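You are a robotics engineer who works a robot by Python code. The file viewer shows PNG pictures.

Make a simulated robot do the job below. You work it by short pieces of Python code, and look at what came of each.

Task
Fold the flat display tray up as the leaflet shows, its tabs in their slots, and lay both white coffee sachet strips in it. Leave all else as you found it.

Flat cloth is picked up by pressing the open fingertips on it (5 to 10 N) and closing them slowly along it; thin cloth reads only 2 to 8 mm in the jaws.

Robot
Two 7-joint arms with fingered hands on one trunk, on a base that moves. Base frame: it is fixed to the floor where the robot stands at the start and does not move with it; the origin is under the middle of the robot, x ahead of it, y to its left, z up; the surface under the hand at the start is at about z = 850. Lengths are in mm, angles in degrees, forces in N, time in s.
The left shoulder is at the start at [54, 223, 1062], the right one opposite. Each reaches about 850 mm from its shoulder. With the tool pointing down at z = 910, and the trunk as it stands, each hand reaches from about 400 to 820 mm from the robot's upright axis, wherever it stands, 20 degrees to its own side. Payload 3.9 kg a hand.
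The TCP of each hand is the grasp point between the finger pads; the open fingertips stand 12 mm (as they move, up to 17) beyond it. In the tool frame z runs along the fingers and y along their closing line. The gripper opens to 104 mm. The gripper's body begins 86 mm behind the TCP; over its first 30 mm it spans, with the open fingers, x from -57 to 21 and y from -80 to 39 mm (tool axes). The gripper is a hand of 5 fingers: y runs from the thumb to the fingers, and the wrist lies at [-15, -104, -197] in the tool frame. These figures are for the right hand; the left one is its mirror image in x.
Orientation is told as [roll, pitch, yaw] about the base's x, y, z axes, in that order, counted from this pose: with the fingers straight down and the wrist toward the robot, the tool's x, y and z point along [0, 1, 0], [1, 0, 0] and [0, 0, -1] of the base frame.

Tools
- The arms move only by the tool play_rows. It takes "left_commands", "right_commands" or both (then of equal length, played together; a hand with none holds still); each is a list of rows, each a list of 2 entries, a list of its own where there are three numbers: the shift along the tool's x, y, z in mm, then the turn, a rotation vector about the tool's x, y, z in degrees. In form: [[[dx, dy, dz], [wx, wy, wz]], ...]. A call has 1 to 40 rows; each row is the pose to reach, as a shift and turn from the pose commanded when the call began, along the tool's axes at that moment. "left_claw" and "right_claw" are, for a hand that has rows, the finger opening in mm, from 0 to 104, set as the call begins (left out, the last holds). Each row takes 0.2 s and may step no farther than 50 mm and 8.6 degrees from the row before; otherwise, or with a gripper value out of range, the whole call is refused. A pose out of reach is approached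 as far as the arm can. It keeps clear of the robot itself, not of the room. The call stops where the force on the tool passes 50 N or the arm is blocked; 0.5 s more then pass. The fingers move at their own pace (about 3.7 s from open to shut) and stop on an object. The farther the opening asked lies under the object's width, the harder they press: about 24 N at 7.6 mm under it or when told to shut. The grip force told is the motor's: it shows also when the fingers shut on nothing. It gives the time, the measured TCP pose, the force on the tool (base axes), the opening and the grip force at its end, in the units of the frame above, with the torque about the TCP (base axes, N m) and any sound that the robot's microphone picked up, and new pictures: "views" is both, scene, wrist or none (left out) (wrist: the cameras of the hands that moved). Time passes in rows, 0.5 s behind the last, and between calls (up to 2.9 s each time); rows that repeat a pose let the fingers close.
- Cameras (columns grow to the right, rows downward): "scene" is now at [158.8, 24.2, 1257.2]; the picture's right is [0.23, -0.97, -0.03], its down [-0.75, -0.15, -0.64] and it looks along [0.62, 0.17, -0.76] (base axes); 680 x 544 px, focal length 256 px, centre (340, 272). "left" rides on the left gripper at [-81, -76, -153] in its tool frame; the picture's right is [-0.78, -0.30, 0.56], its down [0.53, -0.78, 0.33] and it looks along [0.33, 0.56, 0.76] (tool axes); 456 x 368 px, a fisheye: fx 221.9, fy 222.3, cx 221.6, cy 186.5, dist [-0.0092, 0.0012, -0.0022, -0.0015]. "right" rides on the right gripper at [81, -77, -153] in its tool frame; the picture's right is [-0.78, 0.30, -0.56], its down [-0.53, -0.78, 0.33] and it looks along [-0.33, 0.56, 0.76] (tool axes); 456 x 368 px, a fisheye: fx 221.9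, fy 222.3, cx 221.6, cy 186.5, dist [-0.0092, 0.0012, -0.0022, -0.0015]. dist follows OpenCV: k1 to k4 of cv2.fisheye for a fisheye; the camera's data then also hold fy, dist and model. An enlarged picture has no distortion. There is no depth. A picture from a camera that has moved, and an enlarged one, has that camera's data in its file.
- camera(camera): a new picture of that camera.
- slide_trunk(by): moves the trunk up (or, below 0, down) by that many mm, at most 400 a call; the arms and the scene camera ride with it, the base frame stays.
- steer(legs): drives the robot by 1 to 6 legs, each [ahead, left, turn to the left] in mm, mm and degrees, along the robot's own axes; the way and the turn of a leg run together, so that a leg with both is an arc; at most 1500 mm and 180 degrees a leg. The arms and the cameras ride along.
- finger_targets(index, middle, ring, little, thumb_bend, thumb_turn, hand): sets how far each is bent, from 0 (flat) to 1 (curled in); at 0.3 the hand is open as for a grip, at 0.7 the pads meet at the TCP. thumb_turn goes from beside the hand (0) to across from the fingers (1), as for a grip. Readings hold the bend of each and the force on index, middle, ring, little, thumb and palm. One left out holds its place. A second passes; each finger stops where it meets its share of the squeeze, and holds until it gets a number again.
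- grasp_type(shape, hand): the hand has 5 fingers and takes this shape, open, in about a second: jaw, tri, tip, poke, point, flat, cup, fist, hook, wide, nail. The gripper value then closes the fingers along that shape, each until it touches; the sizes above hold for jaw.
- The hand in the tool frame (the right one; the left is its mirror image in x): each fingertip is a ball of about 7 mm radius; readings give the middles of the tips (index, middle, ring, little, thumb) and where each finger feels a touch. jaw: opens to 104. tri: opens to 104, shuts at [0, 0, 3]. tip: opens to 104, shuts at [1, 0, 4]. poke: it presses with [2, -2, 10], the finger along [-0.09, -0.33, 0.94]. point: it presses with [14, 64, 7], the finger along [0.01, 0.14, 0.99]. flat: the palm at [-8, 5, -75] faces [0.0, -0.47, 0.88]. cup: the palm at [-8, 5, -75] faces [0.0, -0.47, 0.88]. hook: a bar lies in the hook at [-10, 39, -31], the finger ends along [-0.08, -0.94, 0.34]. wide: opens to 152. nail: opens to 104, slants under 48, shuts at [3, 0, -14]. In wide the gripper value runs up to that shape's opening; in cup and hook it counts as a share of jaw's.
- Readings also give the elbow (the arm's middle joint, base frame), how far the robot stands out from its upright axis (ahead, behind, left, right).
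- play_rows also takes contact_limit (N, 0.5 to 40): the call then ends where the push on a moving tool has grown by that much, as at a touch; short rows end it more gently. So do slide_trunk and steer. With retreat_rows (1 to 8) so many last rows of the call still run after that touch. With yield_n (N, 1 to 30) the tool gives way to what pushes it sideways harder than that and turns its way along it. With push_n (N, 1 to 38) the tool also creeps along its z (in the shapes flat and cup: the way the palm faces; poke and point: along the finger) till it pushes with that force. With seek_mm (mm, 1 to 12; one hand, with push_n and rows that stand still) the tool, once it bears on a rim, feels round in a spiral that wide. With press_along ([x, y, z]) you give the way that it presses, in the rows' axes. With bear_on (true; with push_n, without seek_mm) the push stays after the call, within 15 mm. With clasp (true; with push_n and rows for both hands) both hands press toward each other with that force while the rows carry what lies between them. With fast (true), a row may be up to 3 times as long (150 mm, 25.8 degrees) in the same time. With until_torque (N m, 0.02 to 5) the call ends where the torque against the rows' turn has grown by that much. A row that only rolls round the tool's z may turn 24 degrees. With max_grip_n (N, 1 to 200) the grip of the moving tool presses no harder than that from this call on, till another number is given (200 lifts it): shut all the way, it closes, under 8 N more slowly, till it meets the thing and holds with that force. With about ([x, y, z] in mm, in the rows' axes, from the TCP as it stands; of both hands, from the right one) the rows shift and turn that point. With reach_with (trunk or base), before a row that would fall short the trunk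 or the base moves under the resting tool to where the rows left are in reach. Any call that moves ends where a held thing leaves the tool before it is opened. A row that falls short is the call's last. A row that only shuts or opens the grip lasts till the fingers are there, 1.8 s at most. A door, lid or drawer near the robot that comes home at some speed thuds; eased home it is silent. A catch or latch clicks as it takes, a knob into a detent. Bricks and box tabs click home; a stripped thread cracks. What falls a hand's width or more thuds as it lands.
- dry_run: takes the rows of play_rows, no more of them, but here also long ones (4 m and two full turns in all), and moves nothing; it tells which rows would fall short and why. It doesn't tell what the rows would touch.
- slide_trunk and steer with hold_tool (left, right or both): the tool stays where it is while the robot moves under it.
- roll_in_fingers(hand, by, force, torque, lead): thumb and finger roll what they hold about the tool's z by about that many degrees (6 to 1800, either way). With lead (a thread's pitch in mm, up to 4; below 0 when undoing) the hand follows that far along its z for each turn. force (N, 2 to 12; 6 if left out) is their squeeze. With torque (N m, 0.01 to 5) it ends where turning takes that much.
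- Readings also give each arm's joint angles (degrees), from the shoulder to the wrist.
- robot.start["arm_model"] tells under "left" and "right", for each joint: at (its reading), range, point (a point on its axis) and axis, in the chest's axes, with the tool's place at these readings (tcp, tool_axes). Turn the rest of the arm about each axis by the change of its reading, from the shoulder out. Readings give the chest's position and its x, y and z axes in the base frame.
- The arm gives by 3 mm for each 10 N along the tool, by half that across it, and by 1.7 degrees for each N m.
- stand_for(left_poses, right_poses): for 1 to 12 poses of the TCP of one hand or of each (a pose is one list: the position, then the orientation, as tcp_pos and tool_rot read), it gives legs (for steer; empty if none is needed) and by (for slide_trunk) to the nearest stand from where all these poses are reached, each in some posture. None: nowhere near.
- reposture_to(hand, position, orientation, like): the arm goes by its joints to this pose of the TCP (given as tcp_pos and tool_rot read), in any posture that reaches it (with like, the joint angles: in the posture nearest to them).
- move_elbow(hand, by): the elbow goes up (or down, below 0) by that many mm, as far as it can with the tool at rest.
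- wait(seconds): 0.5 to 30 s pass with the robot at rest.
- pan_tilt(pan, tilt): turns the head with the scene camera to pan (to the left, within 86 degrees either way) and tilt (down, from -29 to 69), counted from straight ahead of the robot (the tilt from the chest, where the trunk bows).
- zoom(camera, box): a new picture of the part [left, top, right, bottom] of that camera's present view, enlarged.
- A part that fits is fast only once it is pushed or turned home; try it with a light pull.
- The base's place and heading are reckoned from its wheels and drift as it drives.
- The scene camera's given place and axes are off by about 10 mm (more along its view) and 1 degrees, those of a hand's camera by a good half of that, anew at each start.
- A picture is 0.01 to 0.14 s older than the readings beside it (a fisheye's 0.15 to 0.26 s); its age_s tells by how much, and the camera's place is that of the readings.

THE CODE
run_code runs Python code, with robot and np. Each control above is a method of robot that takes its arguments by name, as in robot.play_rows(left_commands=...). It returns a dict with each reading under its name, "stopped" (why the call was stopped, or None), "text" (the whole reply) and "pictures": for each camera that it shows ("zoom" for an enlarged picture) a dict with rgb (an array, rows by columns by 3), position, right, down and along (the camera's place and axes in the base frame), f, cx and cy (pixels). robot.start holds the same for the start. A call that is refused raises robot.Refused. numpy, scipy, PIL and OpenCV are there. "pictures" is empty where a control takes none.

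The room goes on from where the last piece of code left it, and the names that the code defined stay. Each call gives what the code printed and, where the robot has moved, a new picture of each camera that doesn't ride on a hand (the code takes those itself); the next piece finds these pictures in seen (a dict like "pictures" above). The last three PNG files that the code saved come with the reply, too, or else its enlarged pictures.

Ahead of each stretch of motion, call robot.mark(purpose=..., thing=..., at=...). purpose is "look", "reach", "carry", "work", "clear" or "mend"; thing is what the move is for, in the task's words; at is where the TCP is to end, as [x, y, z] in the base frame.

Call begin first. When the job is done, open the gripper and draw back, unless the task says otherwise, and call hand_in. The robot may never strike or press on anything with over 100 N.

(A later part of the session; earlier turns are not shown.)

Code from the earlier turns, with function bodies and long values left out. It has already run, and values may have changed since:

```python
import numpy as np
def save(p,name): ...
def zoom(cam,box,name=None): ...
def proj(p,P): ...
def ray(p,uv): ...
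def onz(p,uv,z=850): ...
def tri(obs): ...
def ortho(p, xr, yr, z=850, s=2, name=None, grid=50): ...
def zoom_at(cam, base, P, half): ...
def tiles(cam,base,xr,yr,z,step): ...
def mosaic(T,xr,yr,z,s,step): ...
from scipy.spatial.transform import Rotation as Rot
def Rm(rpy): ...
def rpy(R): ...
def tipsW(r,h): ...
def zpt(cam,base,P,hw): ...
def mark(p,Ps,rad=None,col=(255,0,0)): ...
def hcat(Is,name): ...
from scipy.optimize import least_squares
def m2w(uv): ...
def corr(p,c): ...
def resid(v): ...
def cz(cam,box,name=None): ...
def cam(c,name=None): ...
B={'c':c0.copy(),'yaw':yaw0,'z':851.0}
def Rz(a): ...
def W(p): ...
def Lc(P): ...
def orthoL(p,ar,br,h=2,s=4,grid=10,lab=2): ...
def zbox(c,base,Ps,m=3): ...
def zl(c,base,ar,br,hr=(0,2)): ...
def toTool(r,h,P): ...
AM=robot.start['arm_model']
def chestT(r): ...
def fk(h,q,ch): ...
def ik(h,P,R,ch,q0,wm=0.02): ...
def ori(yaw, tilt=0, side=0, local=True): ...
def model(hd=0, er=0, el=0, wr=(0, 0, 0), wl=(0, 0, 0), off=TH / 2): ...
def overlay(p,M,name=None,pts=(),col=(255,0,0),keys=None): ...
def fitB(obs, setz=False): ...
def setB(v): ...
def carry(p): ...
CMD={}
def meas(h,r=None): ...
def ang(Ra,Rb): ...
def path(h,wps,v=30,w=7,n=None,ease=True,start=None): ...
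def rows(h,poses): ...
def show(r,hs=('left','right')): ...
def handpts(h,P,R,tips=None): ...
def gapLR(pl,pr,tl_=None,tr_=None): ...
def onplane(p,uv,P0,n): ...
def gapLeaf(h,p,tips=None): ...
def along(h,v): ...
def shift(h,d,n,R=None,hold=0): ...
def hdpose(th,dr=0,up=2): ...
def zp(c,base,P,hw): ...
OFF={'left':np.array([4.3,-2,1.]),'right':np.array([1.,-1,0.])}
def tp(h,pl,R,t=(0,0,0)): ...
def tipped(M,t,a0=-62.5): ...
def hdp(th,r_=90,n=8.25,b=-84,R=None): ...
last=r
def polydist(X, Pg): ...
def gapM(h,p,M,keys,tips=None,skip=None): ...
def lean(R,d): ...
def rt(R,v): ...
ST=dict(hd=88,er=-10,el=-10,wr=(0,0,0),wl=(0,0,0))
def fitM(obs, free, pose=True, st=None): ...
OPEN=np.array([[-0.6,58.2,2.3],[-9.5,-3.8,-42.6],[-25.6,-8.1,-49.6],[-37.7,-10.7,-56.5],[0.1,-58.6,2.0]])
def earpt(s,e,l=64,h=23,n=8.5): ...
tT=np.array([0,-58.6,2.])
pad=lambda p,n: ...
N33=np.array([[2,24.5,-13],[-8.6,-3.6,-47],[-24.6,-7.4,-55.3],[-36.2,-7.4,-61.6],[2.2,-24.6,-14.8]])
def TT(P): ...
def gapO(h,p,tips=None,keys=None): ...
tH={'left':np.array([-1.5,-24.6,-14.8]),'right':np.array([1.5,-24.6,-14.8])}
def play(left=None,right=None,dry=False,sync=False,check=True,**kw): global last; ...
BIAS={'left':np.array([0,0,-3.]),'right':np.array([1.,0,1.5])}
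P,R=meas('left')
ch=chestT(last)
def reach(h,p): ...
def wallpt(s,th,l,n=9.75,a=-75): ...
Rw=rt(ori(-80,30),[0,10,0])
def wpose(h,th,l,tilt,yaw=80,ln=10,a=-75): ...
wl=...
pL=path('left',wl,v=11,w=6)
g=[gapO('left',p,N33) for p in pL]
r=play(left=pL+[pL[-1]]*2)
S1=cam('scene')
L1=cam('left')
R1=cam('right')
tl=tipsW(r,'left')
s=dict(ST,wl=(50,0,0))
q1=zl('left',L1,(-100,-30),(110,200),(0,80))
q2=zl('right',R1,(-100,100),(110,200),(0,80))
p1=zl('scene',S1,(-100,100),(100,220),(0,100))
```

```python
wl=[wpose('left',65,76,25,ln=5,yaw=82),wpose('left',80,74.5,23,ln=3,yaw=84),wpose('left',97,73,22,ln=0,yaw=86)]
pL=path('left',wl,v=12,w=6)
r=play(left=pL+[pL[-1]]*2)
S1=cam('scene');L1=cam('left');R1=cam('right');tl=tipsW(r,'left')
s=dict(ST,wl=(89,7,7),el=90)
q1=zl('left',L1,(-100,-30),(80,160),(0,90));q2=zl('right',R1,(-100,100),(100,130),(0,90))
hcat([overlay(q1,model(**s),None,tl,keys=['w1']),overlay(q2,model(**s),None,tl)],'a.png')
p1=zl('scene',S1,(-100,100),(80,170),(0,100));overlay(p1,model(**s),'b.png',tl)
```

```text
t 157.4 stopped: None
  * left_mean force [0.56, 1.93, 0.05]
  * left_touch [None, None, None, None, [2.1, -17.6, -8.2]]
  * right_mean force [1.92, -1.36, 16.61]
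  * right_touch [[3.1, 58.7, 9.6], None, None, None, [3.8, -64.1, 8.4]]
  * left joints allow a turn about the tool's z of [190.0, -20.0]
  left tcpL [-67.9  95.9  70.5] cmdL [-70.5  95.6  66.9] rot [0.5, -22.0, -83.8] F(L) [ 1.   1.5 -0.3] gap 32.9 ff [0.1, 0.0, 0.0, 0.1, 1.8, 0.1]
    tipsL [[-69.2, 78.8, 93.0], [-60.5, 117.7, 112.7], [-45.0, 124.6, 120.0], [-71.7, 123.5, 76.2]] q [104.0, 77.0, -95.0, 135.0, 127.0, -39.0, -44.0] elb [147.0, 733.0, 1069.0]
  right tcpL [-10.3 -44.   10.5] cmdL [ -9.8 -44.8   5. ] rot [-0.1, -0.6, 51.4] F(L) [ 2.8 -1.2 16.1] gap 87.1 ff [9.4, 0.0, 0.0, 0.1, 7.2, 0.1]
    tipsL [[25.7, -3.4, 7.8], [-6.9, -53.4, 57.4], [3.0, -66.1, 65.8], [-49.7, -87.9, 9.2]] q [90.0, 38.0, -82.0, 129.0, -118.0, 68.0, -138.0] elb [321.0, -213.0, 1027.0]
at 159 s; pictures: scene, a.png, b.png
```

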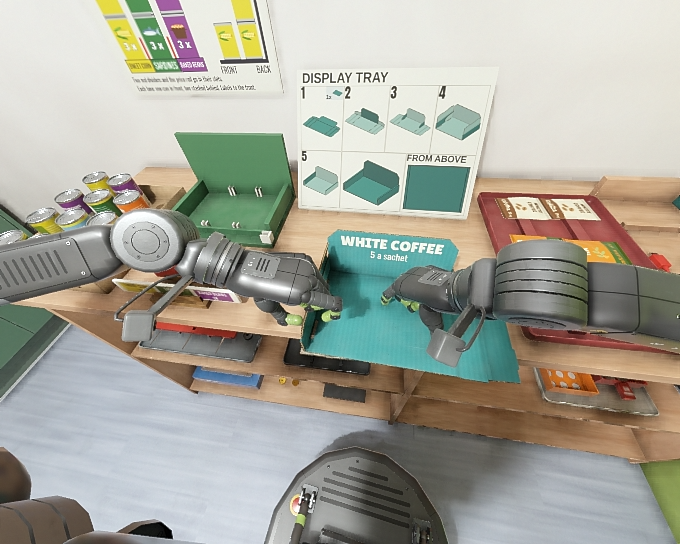

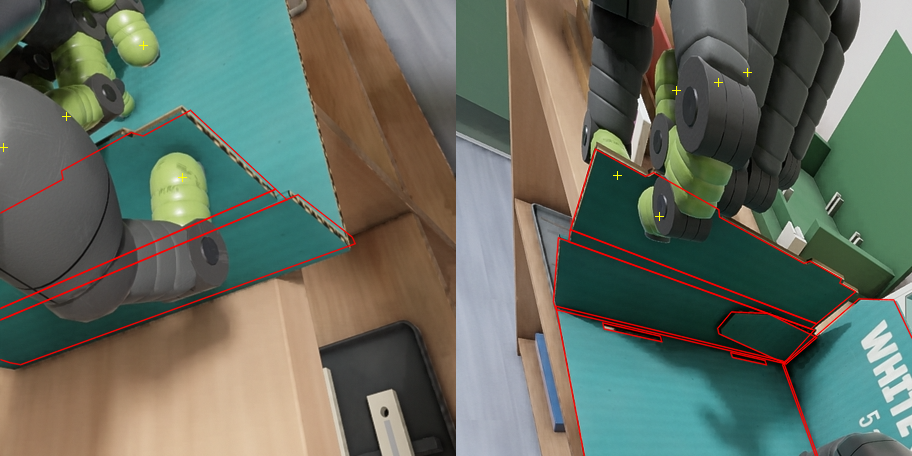

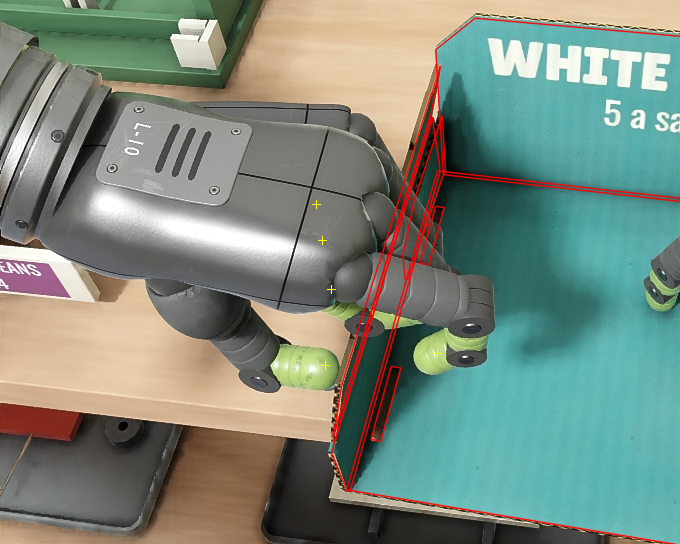

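```python
ch=chestT(last);qR=np.array(last['right_joint angles'])
def ikp(h,p,q0):
    rg=np.array(AM[h]['range'])
    def f(q):
        P,r,_=fk(h,q,ch)
        return np.r_[P-p[0],3*np.degrees(Rot.from_matrix(r@p[1].T).as_rotvec()),0.004*(q-q0)]
    s=least_squares(f,np.clip(q0,rg[:,0]+.1,rg[:,1]-.1),bounds=(rg[:,0],rg[:,1]));return s.x,np.linalg.norm(s.fun[:6])
def segd(P,A,Bb):
    t=np.clip((P-A)@(Bb-A)/((Bb-A)@(Bb-A)),0,1);return np.linalg.norm(P-A-t*(Bb-A))
holdL=tp('left',(-45,88,1.5),ori(-50),tT)
for sp,so in(((-10,-60,90),(50,0)),((0,-130,130),(50,10)),((20,-180,130),(52,22)),((20,-200,130),(50,30))):
    A=(W(sp),ori(*so));qa,ea=ikp('right',A,qR)
    for ep,eo in(((-40,-210,110),(82,28)),((-20,-210,130),(75,28))):
        E=(W(ep),ori(*eo))
        for like in([95,85,-95,135,125,-35,-55],[80,75,-70,135,90,-40,-20]):
            qe,ee=ikp('right',E,np.array(like,float))
            ps=[fk('right',qa+(qe-qa)*t,ch)[:2] for t in np.linspace(0,1,25)]
            print(sp,so,qa.round(),round(ea,1),reach('right',A),'|',ep,qe.round(),round(ee,1),'dev',round(max(segd(p[0],A[0],E[0]) for p in ps)),'minh',round(min(p[0][2] for p in ps)-850),'obs',min(gapO('right',p,OPEN)[1] for p in ps),'hd',min(gapM('right',p,model(**ST,off=0),['hd','ear-1'],OPEN) for p in ps),'L',round(min(gapLR(holdL,p,OPEN,OPEN) for p in ps)))
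```

```text
(-10, -60, 90) (50, 0) [  99.   39.  -74.  127. -102.   73. -142.] 0.0 316 | (-40, -210, 110) [100.  81. -87. 121. 146. -52. -63.] 0.0 dev 254 minh 90 obs 41 hd 57 L 1
(-10, -60, 90) (50, 0) [  99.   39.  -74.  127. -102.   73. -142.] 0.0 316 | (-40, -210, 110) [ 75.  80. -59. 121. 141. -55. -58.] 0.0 dev 268 minh 90 obs 42 hd 62 L -1
(-10, -60, 90) (50, 0) [  99.   39.  -74.  127. -102.   73. -142.] 0.0 316 | (-20, -210, 130) [103.  81. -86. 121. 142. -48. -54.] 0.0 dev 256 minh 90 obs 65 hd 66 L 1
(-10, -60, 90) (50, 0) [  99.   39.  -74.  127. -102.   73. -142.] 0.0 316 | (-20, -210, 130) [ 77.  80. -58. 121. 137. -51. -49.] 0.0 dev 267 minh 90 obs 65 hd 66 L -1
(0, -130, 130) (50, 10) [  97.   58.  -67.  131.  -94.   64. -156.] 0.0 299 | (-40, -210, 110) [100.  81. -87. 121. 146. -52. -63.] 0.0 dev 235 minh 99 obs 43 hd 68 L 77
(0, -130, 130) (50, 10) [  97.   58.  -67.  131.  -94.   64. -156.] 0.0 299 | (-40, -210, 110) [ 75.  80. -59. 121. 141. -55. -58.] 0.0 dev 247 minh 101 obs 43 hd 68 L 79
(0, -130, 130) (50, 10) [  97.   58.  -67.  131.  -94.   64. -156.] 0.0 299 | (-20, -210, 130) [103.  81. -86. 121. 142. -48. -54.] 0.0 dev 246 minh 124 obs 65 hd 68 L 79
(0, -130, 130) (50, 10) [  97.   58.  -67.  131.  -94.   64. -156.] 0.0 299 | (-20, -210, 130) [ 77.  80. -58. 121. 137. -51. -49.] 0.0 dev 257 minh 126 obs 66 hd 68 L 80
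(20, -180, 130) (52, 22) [  81.   71.  -56.  131.  -90.   49. -172.] 5.9 305 | (-40, -210, 110) [100.  81. -87. 121. 146. -52. -63.] 0.0 dev 216 minh 94 obs 41 hd 71 L 134
(20, -180, 130) (52, 22) [  81.   71.  -56.  131.  -90.   49. -172.] 5.9 305 | (-40, -210, 110) [ 75.  80. -59. 121. 141. -55. -58.] 0.0 dev 225 minh 96 obs 41 hd 71 L 136
(20, -180, 130) (52, 22) [  81.   71.  -56.  131.  -90.   49. -172.] 5.9 305 | (-20, -210, 130) [103.  81. -86. 121. 142. -48. -54.] 0.0 dev 227 minh 121 obs 63 hd 71 L 134
(20, -180, 130) (52, 22) [  81.   71.  -56.  131.  -90.   49. -172.] 5.9 305 | (-20, -210, 130) [ 77.  80. -58. 121. 137. -51. -49.] 0.0 dev 237 minh 123 obs 64 hd 71 L 137
(20, -200, 130) (50, 30) [ 135.   81. -120.  134.  -90.   24. -172.] 11.2 296 | (-40, -210, 110) [100.  81. -87. 121. 146. -52. -63.] 0.0 dev 184 minh 83 obs 35 hd 71 L 163
(20, -200, 130) (50, 30) [ 135.   81. -120.  134.  -90.   24. -172.] 11.2 296 | (-40, -210, 110) [ 75.  80. -59. 121. 141. -55. -58.] 0.0 dev 191 minh 86 obs 37 hd 71 L 163
(20, -200, 130) (50, 30) [ 135.   81. -120.  134.  -90.   24. -172.] 11.2 296 | (-20, -210, 130) [103.  81. -86. 121. 142. -48. -54.] 0.0 dev 194 minh 110 obs 59 hd 87 L 168
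(20, -200, 130) (50, 30) [ 135.   81. -120.  134.  -90.   24. -172.] 11.2 296 | (-20, -210, 130) [ 77.  80. -58. 121. 137. -51. -49.] 0.0 dev 202 minh 113 obs 60 hd 87 L 168
at 159 s; pictures: none, as the robot has not moved
```

```python
OFF['left']=np.array([0,0.5,-3.])
holdL=tp('left',(-45,85,2.5),ori(-52),tT)
wl=[wpose('left',78,76,22,ln=0,yaw=86),wpose('left',58,80,21,ln=0,yaw=84),tp('left',(-70,188,96),ori(-82,17),tH['left']),tp('left',(-52,135,108),ori(-72,6),tT),(holdL[0]+[0,0,55]+Rz(B['yaw'])@[0,8,0],ori(-56)),(holdL[0]+[0,0,22],ori(-52)),holdL]
pL=path('left',wl,v=17,w=6)
P,R=CMD['right']
A=(W((20,-200,150)),ori(42,27))
pR=[CMD['right']]*7+path('right',[(P+[0,0,35],R),(W((0,-90,105)),ori(48,6)),A],v=26,w=6)
n=max(len(pL),len(pR));pL,pR=pad(pL,n),pad(pR,n)
Mx=model(**dict(ST,wl=(52,4,4)),off=0)
print(n,[round(gapLR(a,b,OPEN,OPEN)) for a,b in zip(pL,pR)]);print([gapM('left',p,Mx,['hd','ear1','w1_2','w1_0'],OPEN) for p in pL]);print([gapM('left',p,Mx,['hd','ear1','w1_2','w1_0'],N33) for p in pL]);print([gapM('right',p,Mx,['hd','ear-1'],OPEN) for p in pR]);print([gapO('left',p,OPEN) for p in pL]);print([reach('left',p) for p in pL])
play(pL,pR,dry=True)
```

```text
26 [69, 72, 77, 83, 92, 102, 109, 113, 112, 103, 93, 86, 85, 85, 91, 102, 116, 135, 155, 168, 172, 175, 178, 181, 182, 183]
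[-6, -9, -11, -3, 9, 16, 19, 35, 35, 27, 17, 12, 20, 32, 41, 46, 48, 48, 47, 43, 38, 33, 29, 27, 27, 27]
[21, 18, 14, 8, -1, -6, 0, 12, 19, 22, 29, 41, 55, 69, 78, 83, 84, 74, 65, 63, 61, 58, 56, 55, 55, 54]
[45, 45, 45, 45, 45, 45, 45, 47, 52, 56, 59, 59, 58, 57, 58, 61, 66, 77, 90, 98, 101, 101, 101, 101, 101, 101]
[('table', 37), ('table', 37), ('table', 37), ('table', 36), ('table', 34), ('table', 28), ('table', 34), ('rail', 46), ('rail', 46), ('rail', 52), ('rail', 64), ('rail', 80), ('table', 91), ('table', 95), ('table', 96), ('table', 91), ('table', 80), ('table', 65), ('table', 51), ('table', 38), ('table', 24), ('table', 12), ('table', 3), ('table', -4), ('table', -8), ('table', -8)]
[279, 279, 281, 283, 285, 287, 288, 291, 292, 290, 287, 287, 289, 292, 295, 296, 297, 297, 297, 294, 291, 289, 289, 289, 290, 290]
every row is in reach
left fingertips at the last pose, as now bent (base frame): [[408.0, 243.0, 869.0], [398.0, 272.0, 902.0], [408.0, 284.0, 910.0], [416.0, 292.0, 917.0], [376.0, 281.0, 870.0]]
right fingertips at the last pose, as now bent (base frame): [[465.0, 59.0, 1020.0], [418.0, 1.0, 1038.0], [424.0, -15.0, 1044.0], [429.0, -26.0, 1050.0], [391.0, -11.0, 970.0]]
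at 161 s; pictures: scene
```

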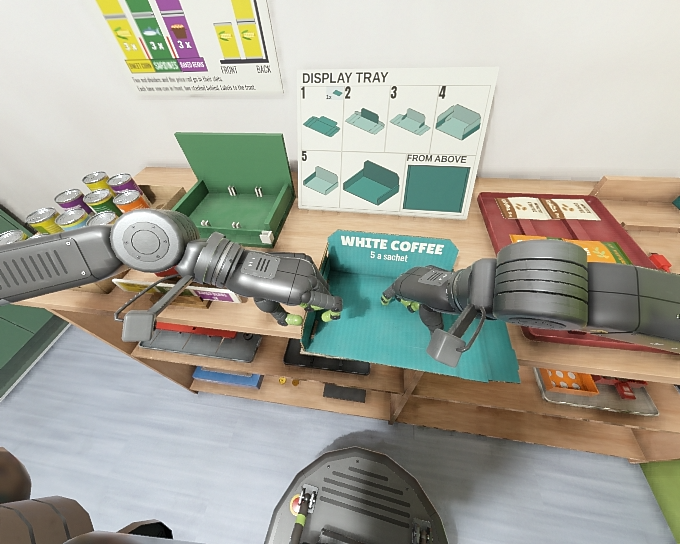

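```python
wl[2]=tp('left',(-70,186,106),ori(-82,17),tH['left']);wl[3]=tp('left',(-52,135,113),ori(-72,6),tT)
pL=path('left',wl,v=18,w=6)
robot.mark(purpose='reach',thing='right side wall of the display tray',at=W((-72,-200,0)).round().tolist())
r=play(left=pL,right=pR,left_claw=104,right_claw=104)
S1=cam('scene');L1=cam('left')
ST['wl']=(52,3,3);ST['el']=86
pz=zl('scene',S1,(-95,130),(-220,220),(0,100));overlay(pz,model(**ST),'a.png')
overlay(L1,model(**ST),'b.png')
ch=chestT(last);qa=np.array(last['right_joint angles']);A=meas('right')
res=[]
for ep in((-20,-210,130),(0,-200,150),(-20,-170,140),(20,-170,160)):
  for eo in((82,28),(70,28),(55,30),(45,35),(60,40)):
    E=(W(ep),ori(*eo))
    for like in([95,85,-95,135,125,-35,-55],[130,80,-120,135,110,-25,-20]):
        qe,ee=ikp('right',E,np.array(like,float))
        ps=[fk('right',qa+(qe-qa)*t,ch)[:2] for t in np.linspace(0,1,25)]
        res.append((round(max(segd(p[0],A[0],E[0]) for p in ps)),ep,eo,qe.round().tolist(),round(ee,1),round(min(p[0][2] for p in ps)-850),min(gapO('right',p,OPEN)[1] for p in ps),min(gapM('right',p,model(**ST,off=0),['hd'],OPEN) for p in ps),round(min(gapLR(CMD['left'],p,OPEN,OPEN) for p in ps))))
for x in sorted(res): print(x)
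```

```text
t 168.2 stopped: None
  * left_touch [[-1.2, 61.1, 6.9], None, None, None, [-0.3, -59.9, 6.6]]
  * left joints allow a turn about the tool's z of [210.0, -120.0]
  * right joints allow a turn about the tool's z of [30.0, 0.0]
  left tcpL [-4.3 37.6 10.3] cmdL [-8.9 39.3  1.5] rot [0.5, 0.0, -49.8] F(L) [ 1.5  0.3 11.5] gap 93.0 ff [5.1, 0.0, 0.0, 0.0, 6.6, 0.0]
    tipsL [[31.4, -9.1, 9.2], [0.3, 46.2, 57.4], [11.3, 58.0, 66.3], [-40.8, 85.0, 9.6]] q [109.0, 48.0, -103.0, 132.0, 66.0, -52.0, 44.0] elb [287.0, 643.0, 1102.0]
  right tcpL [  17.9 -199.3  148.2] cmdL [  20. -200.  150.] rot [0.0, -26.8, 44.2] F(L) [-0.6 -0.3  0.2] gap 99.8 ff [0.0, 0.1, 0.0, 0.1, 0.1, 0.1]
    tipsL [[54.7, -165.9, 168.7], [5.1, -222.6, 188.1], [10.8, -238.6, 194.2], [-21.2, -233.9, 120.4]] q [89.0, 80.0, -64.0, 136.0, -97.0, 41.0, -161.0] elb [131.0, -347.0, 1058.0]
(166, (-20, -170, 140), (45, 35), [144.0, 83.0, -129.0, 144.0, 69.0, -21.0, 31.0], np.float64(4.4), 141, 85, 103, 149)
(166, (20, -170, 160), (45, 35), [128.0, 78.0, -110.0, 137.0, 73.0, -23.0, 29.0], np.float64(0.0), 150, 89, 102, 155)
(170, (-20, -210, 130), (45, 35), [102.0, 93.0, -88.0, 142.0, 89.0, -22.0, 5.0], np.float64(0.0), 130, 74, 103, 157)
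(170, (-20, -170, 140), (45, 35), [131.0, 84.0, -115.0, 144.0, 71.0, -23.0, 29.0], np.float64(4.4), 141, 85, 103, 149)
(171, (-20, -210, 130), (45, 35), [132.0, 93.0, -117.0, 142.0, 88.0, -23.0, 5.0], np.float64(0.0), 130, 74, 103, 157)
(173, (-20, -210, 130), (60, 40), [132.0, 91.0, -122.0, 132.0, 146.0, -26.0, -58.0], np.float64(0.0), 126, 57, 103, 155)
(174, (-20, -210, 130), (60, 40), [100.0, 91.0, -91.0, 132.0, 147.0, -25.0, -60.0], np.float64(0.0), 125, 56, 103, 155)
(174, (20, -170, 160), (60, 40), [118.0, 79.0, -105.0, 128.0, 139.0, -20.0, -45.0], np.float64(0.0), 150, 89, 103, 151)
(177, (0, -200, 150), (45, 35), [134.0, 87.0, -116.0, 139.0, 87.0, -23.0, 12.0], np.float64(0.0), 150, 85, 103, 157)
(177, (20, -170, 160), (60, 40), [103.0, 79.0, -88.0, 128.0, 132.0, -22.0, -38.0], np.float64(0.0), 150, 89, 103, 154)
(178, (-20, -170, 140), (60, 40), [124.0, 85.0, -114.0, 136.0, 136.0, -18.0, -45.0], np.float64(0.0), 140, 71, 103, 145)
(178, (20, -170, 160), (45, 35), [99.0, 79.0, -79.0, 137.0, 75.0, -29.0, 25.0], np.float64(0.0), 150, 89, 102, 160)
(180, (-20, -170, 140), (60, 40), [101.0, 86.0, -90.0, 136.0, 131.0, -19.0, -40.0], np.float64(0.0), 140, 72, 103, 145)
(181, (0, -200, 150), (45, 35), [104.0, 87.0, -86.0, 139.0, 86.0, -25.0, 11.0], np.float64(0.0), 150, 85, 103, 159)
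(181, (20, -170, 160), (55, 30), [135.0, 74.0, -116.0, 129.0, 113.0, -25.0, -11.0], np.float64(0.0), 150, 89, 98, 155)
(183, (0, -200, 150), (60, 40), [125.0, 86.0, -113.0, 129.0, 146.0, -24.0, -54.0], np.float64(0.0), 147, 77, 103, 155)
(185, (0, -200, 150), (60, 40), [101.0, 86.0, -87.0, 129.0, 142.0, -26.0, -51.0], np.float64(0.0), 147, 77, 103, 157)
(186, (-20, -210, 130), (55, 30), [133.0, 88.0, -117.0, 135.0, 117.0, -30.0, -22.0], np.float64(0.0), 130, 72, 103, 159)
(188, (-20, -210, 130), (55, 30), [104.0, 89.0, -87.0, 135.0, 116.0, -31.0, -22.0], np.float64(0.0), 130, 72, 103, 161)
(188, (-20, -170, 140), (55, 30), [135.0, 81.0, -118.0, 138.0, 104.0, -25.0, -4.0], np.float64(0.0), 140, 85, 103, 139)
(192, (20, -170, 160), (55, 30), [111.0, 76.0, -90.0, 129.0, 106.0, -31.0, -6.0], np.float64(0.0), 150, 89, 98, 157)
(194, (-20, -210, 130), (70, 28), [128.0, 82.0, -112.0, 125.0, 141.0, -41.0, -51.0], np.float64(0.0), 123, 64, 98, 162)
(195, (-20, -170, 140), (55, 30), [107.0, 82.0, -88.0, 138.0, 101.0, -29.0, -2.0], np.float64(0.0), 140, 85, 103, 139)
(195, (0, -200, 150), (55, 30), [134.0, 83.0, -115.0, 131.0, 118.0, -29.0, -19.0], np.float64(0.0), 150, 88, 103, 159)
(198, (-20, -170, 140), (70, 28), [126.0, 77.0, -109.0, 128.0, 137.0, -35.0, -42.0], np.float64(0.0), 138, 77, 87, 132)
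(199, (20, -170, 160), (70, 28), [123.0, 71.0, -105.0, 119.0, 140.0, -38.0, -43.0], np.float64(0.0), 150, 89, 83, 147)
(200, (-20, -210, 130), (70, 28), [104.0, 83.0, -87.0, 125.0, 137.0, -43.0, -47.0], np.float64(0.0), 124, 65, 99, 163)
(201, (-20, -210, 130), (82, 28), [121.0, 77.0, -107.0, 117.0, 152.0, -52.0, -65.0], np.float64(0.0), 108, 58, 86, 161)
(201, (0, -200, 150), (55, 30), [108.0, 83.0, -87.0, 131.0, 114.0, -32.0, -16.0], np.float64(0.0), 150, 88, 103, 163)
(202, (-20, -170, 140), (82, 28), [119.0, 72.0, -103.0, 120.0, 149.0, -46.0, -59.0], np.float64(0.0), 125, 71, 68, 130)
(204, (-20, -170, 140), (70, 28), [107.0, 77.0, -88.0, 128.0, 130.0, -38.0, -36.0], np.float64(0.0), 139, 78, 89, 132)
(206, (0, -200, 150), (70, 28), [126.0, 77.0, -108.0, 121.0, 142.0, -41.0, -48.0], np.float64(0.0), 143, 84, 96, 162)
(209, (20, -170, 160), (70, 28), [109.0, 71.0, -87.0, 119.0, 133.0, -41.0, -38.0], np.float64(0.0), 150, 89, 86, 147)
(210, (-20, -170, 140), (82, 28), [103.0, 73.0, -85.0, 120.0, 143.0, -49.0, -53.0], np.float64(0.0), 128, 72, 70, 130)
(211, (-20, -210, 130), (82, 28), [102.0, 77.0, -85.0, 117.0, 146.0, -54.0, -60.0], np.float64(0.0), 111, 59, 87, 161)
(214, (20, -170, 160), (82, 28), [117.0, 66.0, -99.0, 110.0, 150.0, -50.0, -59.0], np.float64(0.0), 141, 89, 68, 143)
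(215, (0, -200, 150), (70, 28), [106.0, 78.0, -86.0, 121.0, 136.0, -44.0, -43.0], np.float64(0.0), 144, 85, 98, 163)
(215, (0, -200, 150), (82, 28), [120.0, 73.0, -103.0, 113.0, 152.0, -52.0, -62.0], np.float64(0.0), 127, 77, 81, 160)
(225, (20, -170, 160), (82, 28), [105.0, 67.0, -84.0, 110.0, 144.0, -53.0, -53.0], np.float64(0.0), 144, 89, 70, 143)
(226, (0, -200, 150), (82, 28), [104.0, 73.0, -84.0, 113.0, 146.0, -55.0, -57.0], np.float64(0.0), 131, 79, 85, 160)
at 169 s; pictures: scene, a.png, b.png
```

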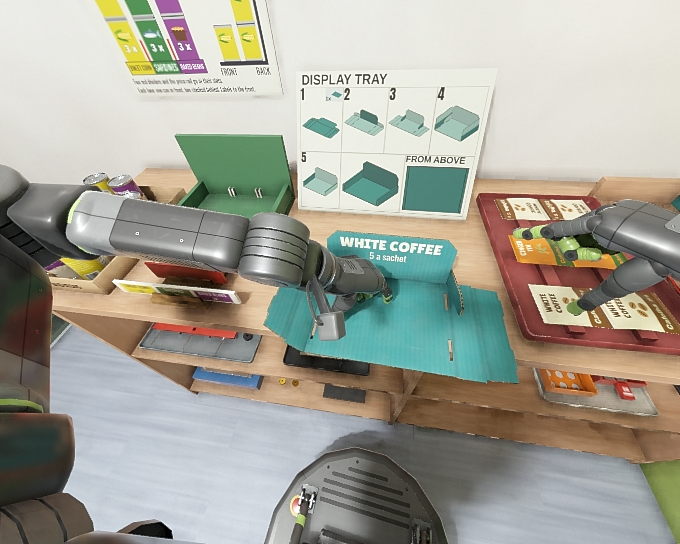

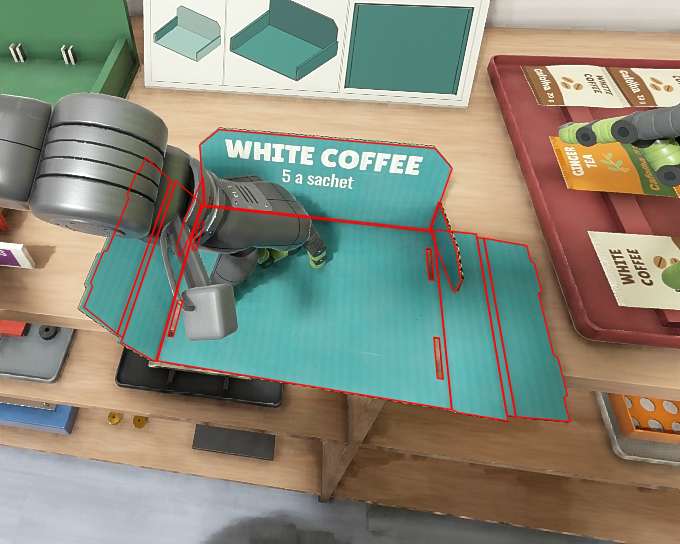

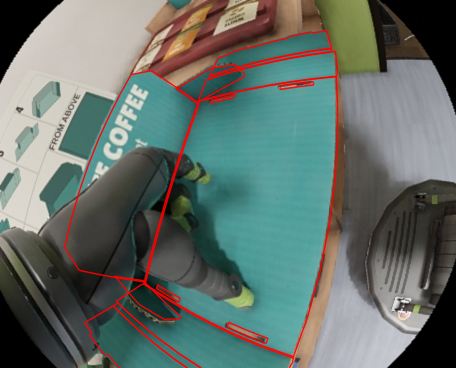

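```python
E=(W((-20,-210,130)),ori(63,36));qe,ee=ikp('right',E,np.array([102,88,-89,130,138,-30,-48.]));print(qe.round(),ee)
try:
    r=robot.reposture_to(hand='right',position=E[0].tolist(),orientation=rpy(E[1]).tolist(),like=qe.round(1).tolist());last=r;CMD['right']=E;show(r)
except robot.Refused as e: print('refused',e)
```

```text
[101.  89. -89. 130. 142. -31. -53.] 0.00014865010003389524
t 177.2 stopped: None
  * left_touch [[-3.5, 57.8, 8.8], None, None, None, [-2.3, -62.2, 8.0]]
  left tcpL [-3.8 37.9 12. ] cmdL [-8.9 39.3  1.5] rot [0.5, -0.7, -49.4] F(L) [ 1.5  1.7 14.6] gap 88.6 ff [7.0, 0.0, 0.0, 0.0, 7.5, 0.0]
    tipsL [[28.7, -5.6, 8.8], [0.4, 46.9, 59.0], [11.2, 58.9, 67.9], [-39.6, 83.2, 9.3]] q [110.0, 48.0, -103.0, 132.0, 66.0, -52.0, 45.0] elb [289.0, 646.0, 1104.0]
  right tcpL [ -20.9 -211.7  131. ] cmdL [ -20. -210.  130.] rot [0.0, -36.2, 65.3] F(L) [-0.1 -1.6 -0.2] gap 99.8 ff [0.0, 0.1, 0.1, 0.0, 0.0, 0.0]
    tipsL [[-0.3, -170.9, 159.3], [-27.2, -243.6, 166.2], [-16.5, -257.3, 171.3], [-42.4, -253.4, 95.0]] q [97.0, 89.0, -85.0, 130.0, 143.0, -32.0, -54.0] elb [80.0, -354.0, 1062.0]
at 177 s; pictures: scene
```

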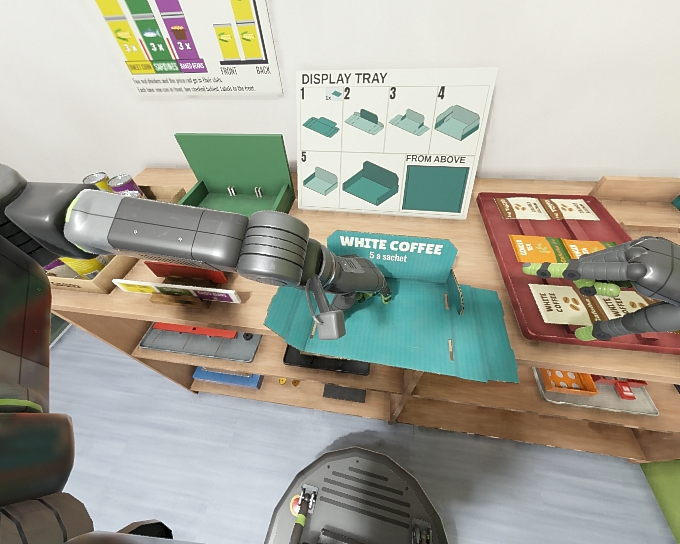

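```python
OFF['right']=np.array([0.5,1,-1.]);BIAS['right']=np.array([0.5,1,-1.])
Rw=rt(ori(76,30),[0,-8,0])
w1=[tp('right',(-64,-223,45),rt(ori(73,31),[0,-6,0]),tH['right']),tp('right',(-72,-225,-7),Rw,tH['right'])]
p1_=path('right',w1,n=15)
w2=[tp('right',(-70,-213,-10.5),Rw,tH['right']),tp('right',(-68,-202,-9.5),Rw,tH['right'])]+[wpose('right',th,l,ti,yaw=yw,ln=ln,a=-68) for th,l,ti,yw,ln in((5,80,30,76,8),(20,79,29,77,7),(35,78,28,79,6),(50,77,26,81,4),(65,76,25,83,3),(80,74.5,23,85,1),(97,73,22,86,0))]
p2_=path('right',w2,v=12,w=6,start=p1_[-1])
print(len(p1_),len(p2_),[gapO('right',p,N33) for p in p1_+p2_],min(gapLR(CMD['left'],p,OPEN,N33) for p in p1_+p2_))
play(right=p1_+p2_,dry=True)
r=play(right=p1_,right_claw=33)
S1=cam('scene');R1=cam('right');tr=tipsW(r,'right');print(r['right_fingertips'])
q1=zl('right',R1,(-110,-30),(-260,-150),(-20,10));p1=zl('scene',S1,(-110,20),(-280,-140),(0,60))
hcat([overlay(q1,model(**ST),None,tr),overlay(p1,model(**ST),None,tr)],'a.png')
```

```text
15 19 [('red', 97), ('red', 92), ('red', 86), ('red', 77), ('red', 69), ('red', 62), ('red', 57), ('table', 50), ('table', 40), ('table', 31), ('table', 23), ('table', 18), ('table', 17), ('table', 14), ('table', 13), ('table', 13), ('table', 11), ('table', 9), ('table', 8), ('table', 13), ('table', 14), ('table', 19), ('table', 26), ('table', 34), ('table', 41), ('table', 48), ('table', 55), ('table', 60), ('table', 64), ('table', 66), ('table', 67), ('table', 68), ('table', 68), ('table', 68)] 82.89915603006021
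every row is in reach
right fingertips at the last pose, as now bent (base frame): [[344.0, 180.0, 936.0], [351.0, 107.0, 962.0], [366.0, 100.0, 968.0], [377.0, 96.0, 974.0], [341.0, 73.0, 895.0]]
t 183.1 stopped: None
  * left_touch [[-2.8, 57.4, 9.4], None, None, None, [-4.4, -64.1, 7.8]]
  * right joints allow a turn about the tool's z of [20.0, -190.0]
  left tcpL [-3.8 35.  11.1] cmdL [-8.9 39.3  1.5] rot [0.6, -0.8, -49.5] F(L) [ 2.4 -0.6 13. ] gap 86.9 ff [7.7, 0.0, 0.1, 0.1, 6.0, 0.0]
    tipsL [[28.4, -6.9, 8.5], [0.3, 44.0, 58.1], [11.1, 56.0, 67.1], [-40.8, 79.0, 9.5]] q [109.0, 48.0, -103.0, 133.0, 66.0, -52.0, 45.0] elb [287.0, 647.0, 1100.0]
  right tcpL [ -62.3 -197.7   -8. ] cmdL [ -61.2 -197.2   -8.2] rot [-7.8, -30.1, 78.1] F(L) [ 0.8 -0.4 -0.5] gap 33.5 ff [0.0, 0.1, 0.0, 0.0, 0.1, 0.0]
    tipsL [[-62.9, -183.4, 15.5], [-66.8, -225.2, 31.0], [-54.7, -236.3, 38.6], [-72.7, -225.0, -7.6]] q [80.0, 87.0, -94.0, 132.0, 144.0, -24.0, -86.0] elb [86.0, -353.0, 1048.0]
[[2.2, 23.7, -13.9], [-8.8, -4.4, -46.9], [-24.6, -7.4, -55.3], [-36.4, -8.4, -60.2], [1.3, -24.9, -15.2]]
at 184 s; pictures: scene, a.png
```

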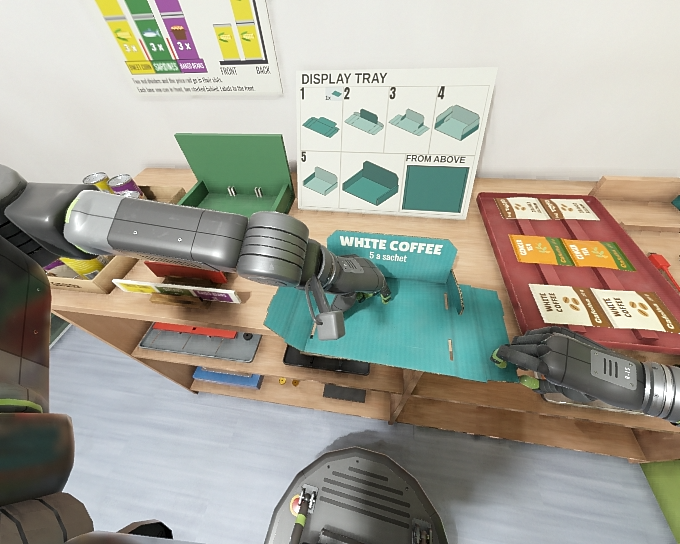

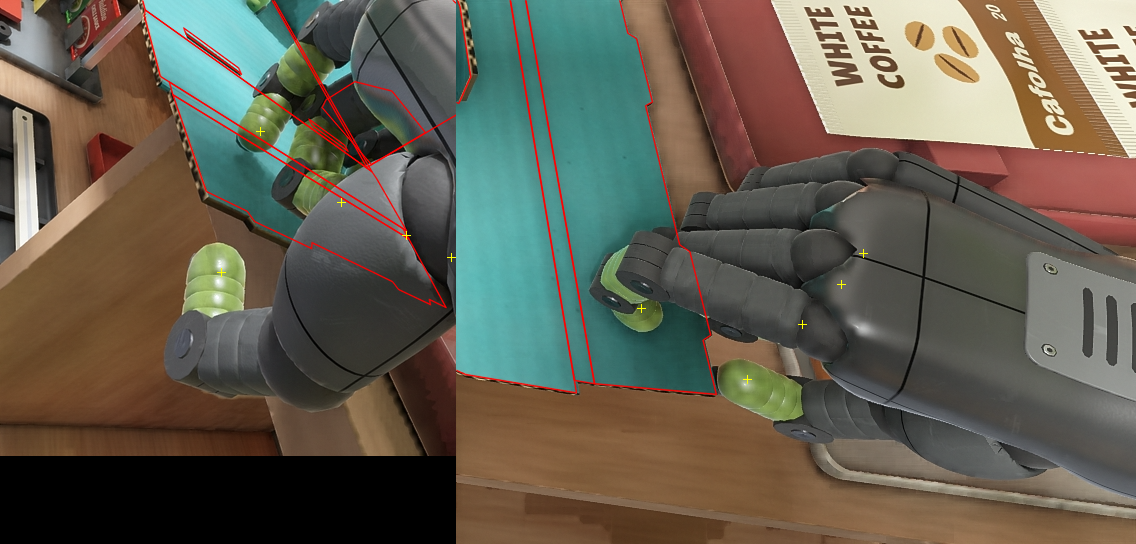

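```python
robot.mark(purpose='work',thing='right side wall of the display tray',at=p2_[-1][0].round().tolist())
r=play(right=p2_+[p2_[-1]]*2)
S1=cam('scene');L1=cam('left');R1=cam('right');tr=tipsW(r,'right')
s=dict(ST,wr=(89,7,7),er=90)
q1=zl('right',R1,(-100,-30),(-160,-80),(0,90));q2=zl('left',L1,(-100,100),(-130,-100),(0,90))
hcat([overlay(q1,model(**s),None,tr,keys=['w-1']),overlay(q2,model(**s),None,tr)],'a.png')
p1=zl('scene',S1,(-100,100),(-170,-80),(0,100));overlay(p1,model(**s),'b.png',tr)
p2=zl('scene',S1,(0,100),(-140,-90),(0,90));overlay(p2,{},'c.png')
```

```text
t 188.9 stopped: None
  * left_mean force [0.73, 0.14, 14.26]
  * left_touch [[-3.4, 56.9, 9.0], None, None, None, [-4.2, -63.8, 7.9]]
  * right_mean force [0.17, -3.52, -0.46]
  * right_touch [None, None, None, None, [-1.7, -18.6, -7.6]]
  * right joints allow a turn about the tool's z of [10.0, -180.0]
  left tcpL [-3.9 34.9 11.2] cmdL [-8.9 39.3  1.5] rot [0.5, -0.8, -49.6] F(L) [ 1.1 -0.2 15. ] gap 86.6 ff [8.5, 0.0, 0.0, 0.1, 6.1, 0.2]
    tipsL [[28.1, -6.0, 7.7], [0.3, 44.0, 58.2], [11.1, 55.9, 67.1], [-40.8, 79.0, 9.6]] q [110.0, 48.0, -103.0, 133.0, 66.0, -52.0, 45.0] elb [287.0, 647.0, 1100.0]
  right tcpL [-64.  -93.4  71.7] cmdL [-64.  -93.1  69.4] rot [0.1, -22.3, 88.0] F(L) [-0.8 -3.9 -0.4] gap 32.7 ff [0.0, 0.0, 0.1, 0.0, 2.9, 0.1]
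    tipsL [[-64.9, -76.6, 93.6], [-56.8, -115.8, 113.4], [-41.5, -123.0, 120.0], [-68.0, -122.2, 76.6]] q [103.0, 64.0, -94.0, 131.0, 123.0, -35.0, -38.0] elb [213.0, -314.0, 1072.0]
at 191 s; pictures: scene, a.png, b.png, c.png
```

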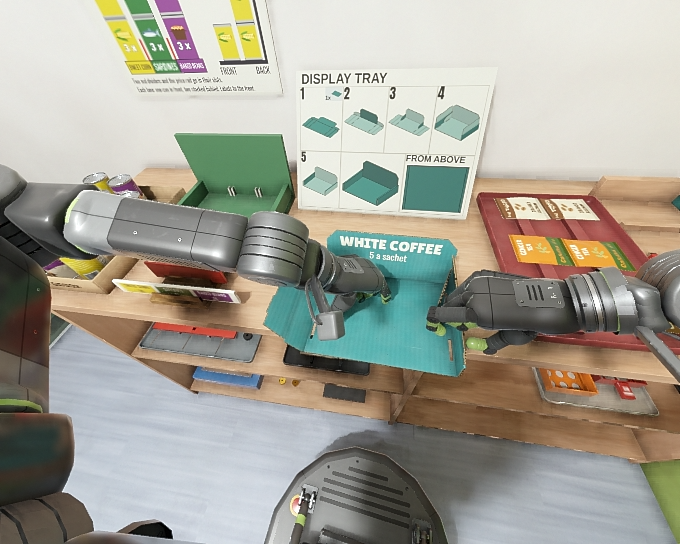

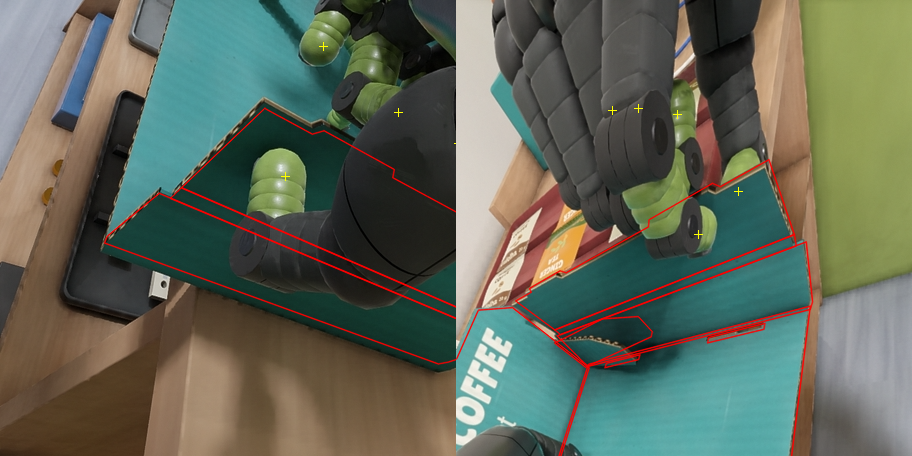

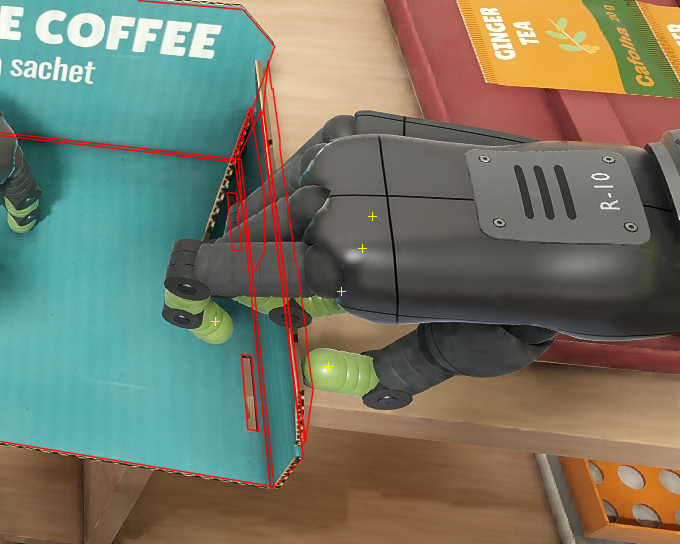

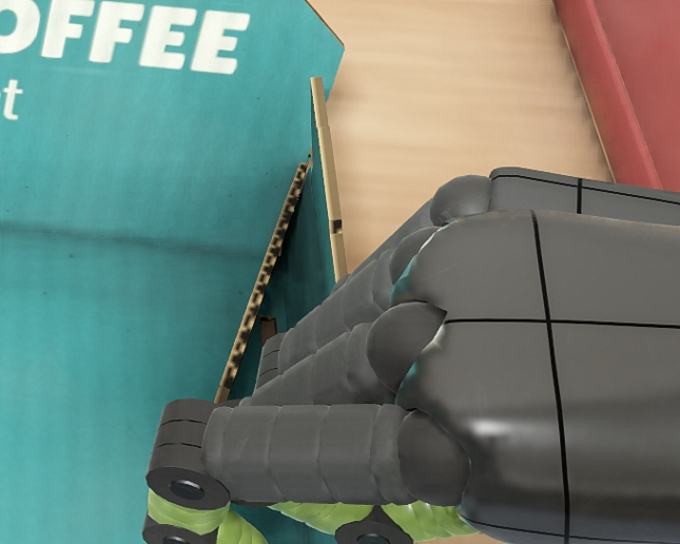

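```python
def rollpt(s,ph,l,n,a,c=(120.5,44)):
    t=np.radians(ph);return np.array([a,s*(c[0]-(l*np.sin(t)-n*np.cos(t))),c[1]+l*np.cos(t)+n*np.sin(t)])
wp=[tp('right',rollpt(-1,ph,l,10.5,-68),ori(86,ti),tH['right']) for ph,l,ti in((30,30.5,19),(45,30,16))]
r=play(right=path('right',wp,n=5,ease=False)+[wp[-1]]*2,contact_limit=8)
def look(s,side=-1,hr=(0,90)):
    global S1,L1,R1,q1,q2,p1,p2
    S1=cam('scene');L1=cam('left');R1=cam('right')
    own,oth,O1,O2=('right','left',R1,L1) if side<0 else ('left','right',L1,R1)
    t=tipsW(last,own);sg=lambda a,b:tuple(sorted((side*a,side*b)))
    q1=zl(own,O1,(-100,-10),sg(70,160),hr);q2=zl(oth,O2,(-100,100),sg(80,130),hr)
    k=['w%d'%side,'ear%d'%side,'slot','hd']
    hcat([overlay(q1,model(**s),None,t,keys=k),overlay(q2,model(**s),None,t,keys=k)],'a.png')
    p1=zl('scene',S1,(-100,100),sg(70,160),hr);p2=zl('scene',S1,(-100,-60),sg(75,140),hr)
    hcat([overlay(p1,model(**s),None,t,keys=k),overlay(p2,{})],'b.png')
    hcat([overlay(q1,{}),overlay(q2,{}),overlay(p1,{})],'c.png')
look(dict(ST,wr=(92,35,10),er=115))
```

```text
t 195.2 stopped: None
  * left_mean force [0.39, 0.08, 14.51]
  * left_touch [[-2.9, 57.4, 9.5], None, None, None, [-3.4, -63.8, 8.2]]
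  * right_mean force [0.2, -3.9, 2.19]
  * right_touch [None, None, None, None, [-1.8, -18.6, -7.1]]
  * right joints allow a turn about the tool's z of [10.0, -190.0]
  left tcpL [-3.9 35.1 11.1] cmdL [-8.9 39.3  1.5] rot [0.5, -1.0, -49.5] F(L) [ 1.5  0.3 13. ] gap 86.1 ff [8.4, 0.0, 0.0, 0.0, 6.0, 0.0]
    tipsL [[29.1, -5.7, 7.2], [0.2, 44.3, 58.1], [11.0, 56.3, 67.0], [-41.2, 79.0, 9.8]] q [110.0, 48.0, -103.0, 133.0, 66.0, -52.0, 45.0] elb [287.0, 647.0, 1100.0]
  right tcpL [-64.3 -79.8  66. ] cmdL [-64.1 -78.2  64.2] rot [-0.3, -16.1, 88.2] F(L) [-0.6 -4.2  1.5] gap 33.3 ff [0.0, 0.1, 0.0, 0.1, 3.8, 0.0]
    tipsL [[-65.2, -60.7, 85.9], [-57.0, -97.6, 109.9], [-41.6, -103.9, 117.2], [-68.2, -107.9, 73.9]] q [110.0, 58.0, -100.0, 131.0, 116.0, -36.0, -27.0] elb [239.0, -295.0, 1097.0]
at 197 s; pictures: scene, a.png, b.png, c.png
```

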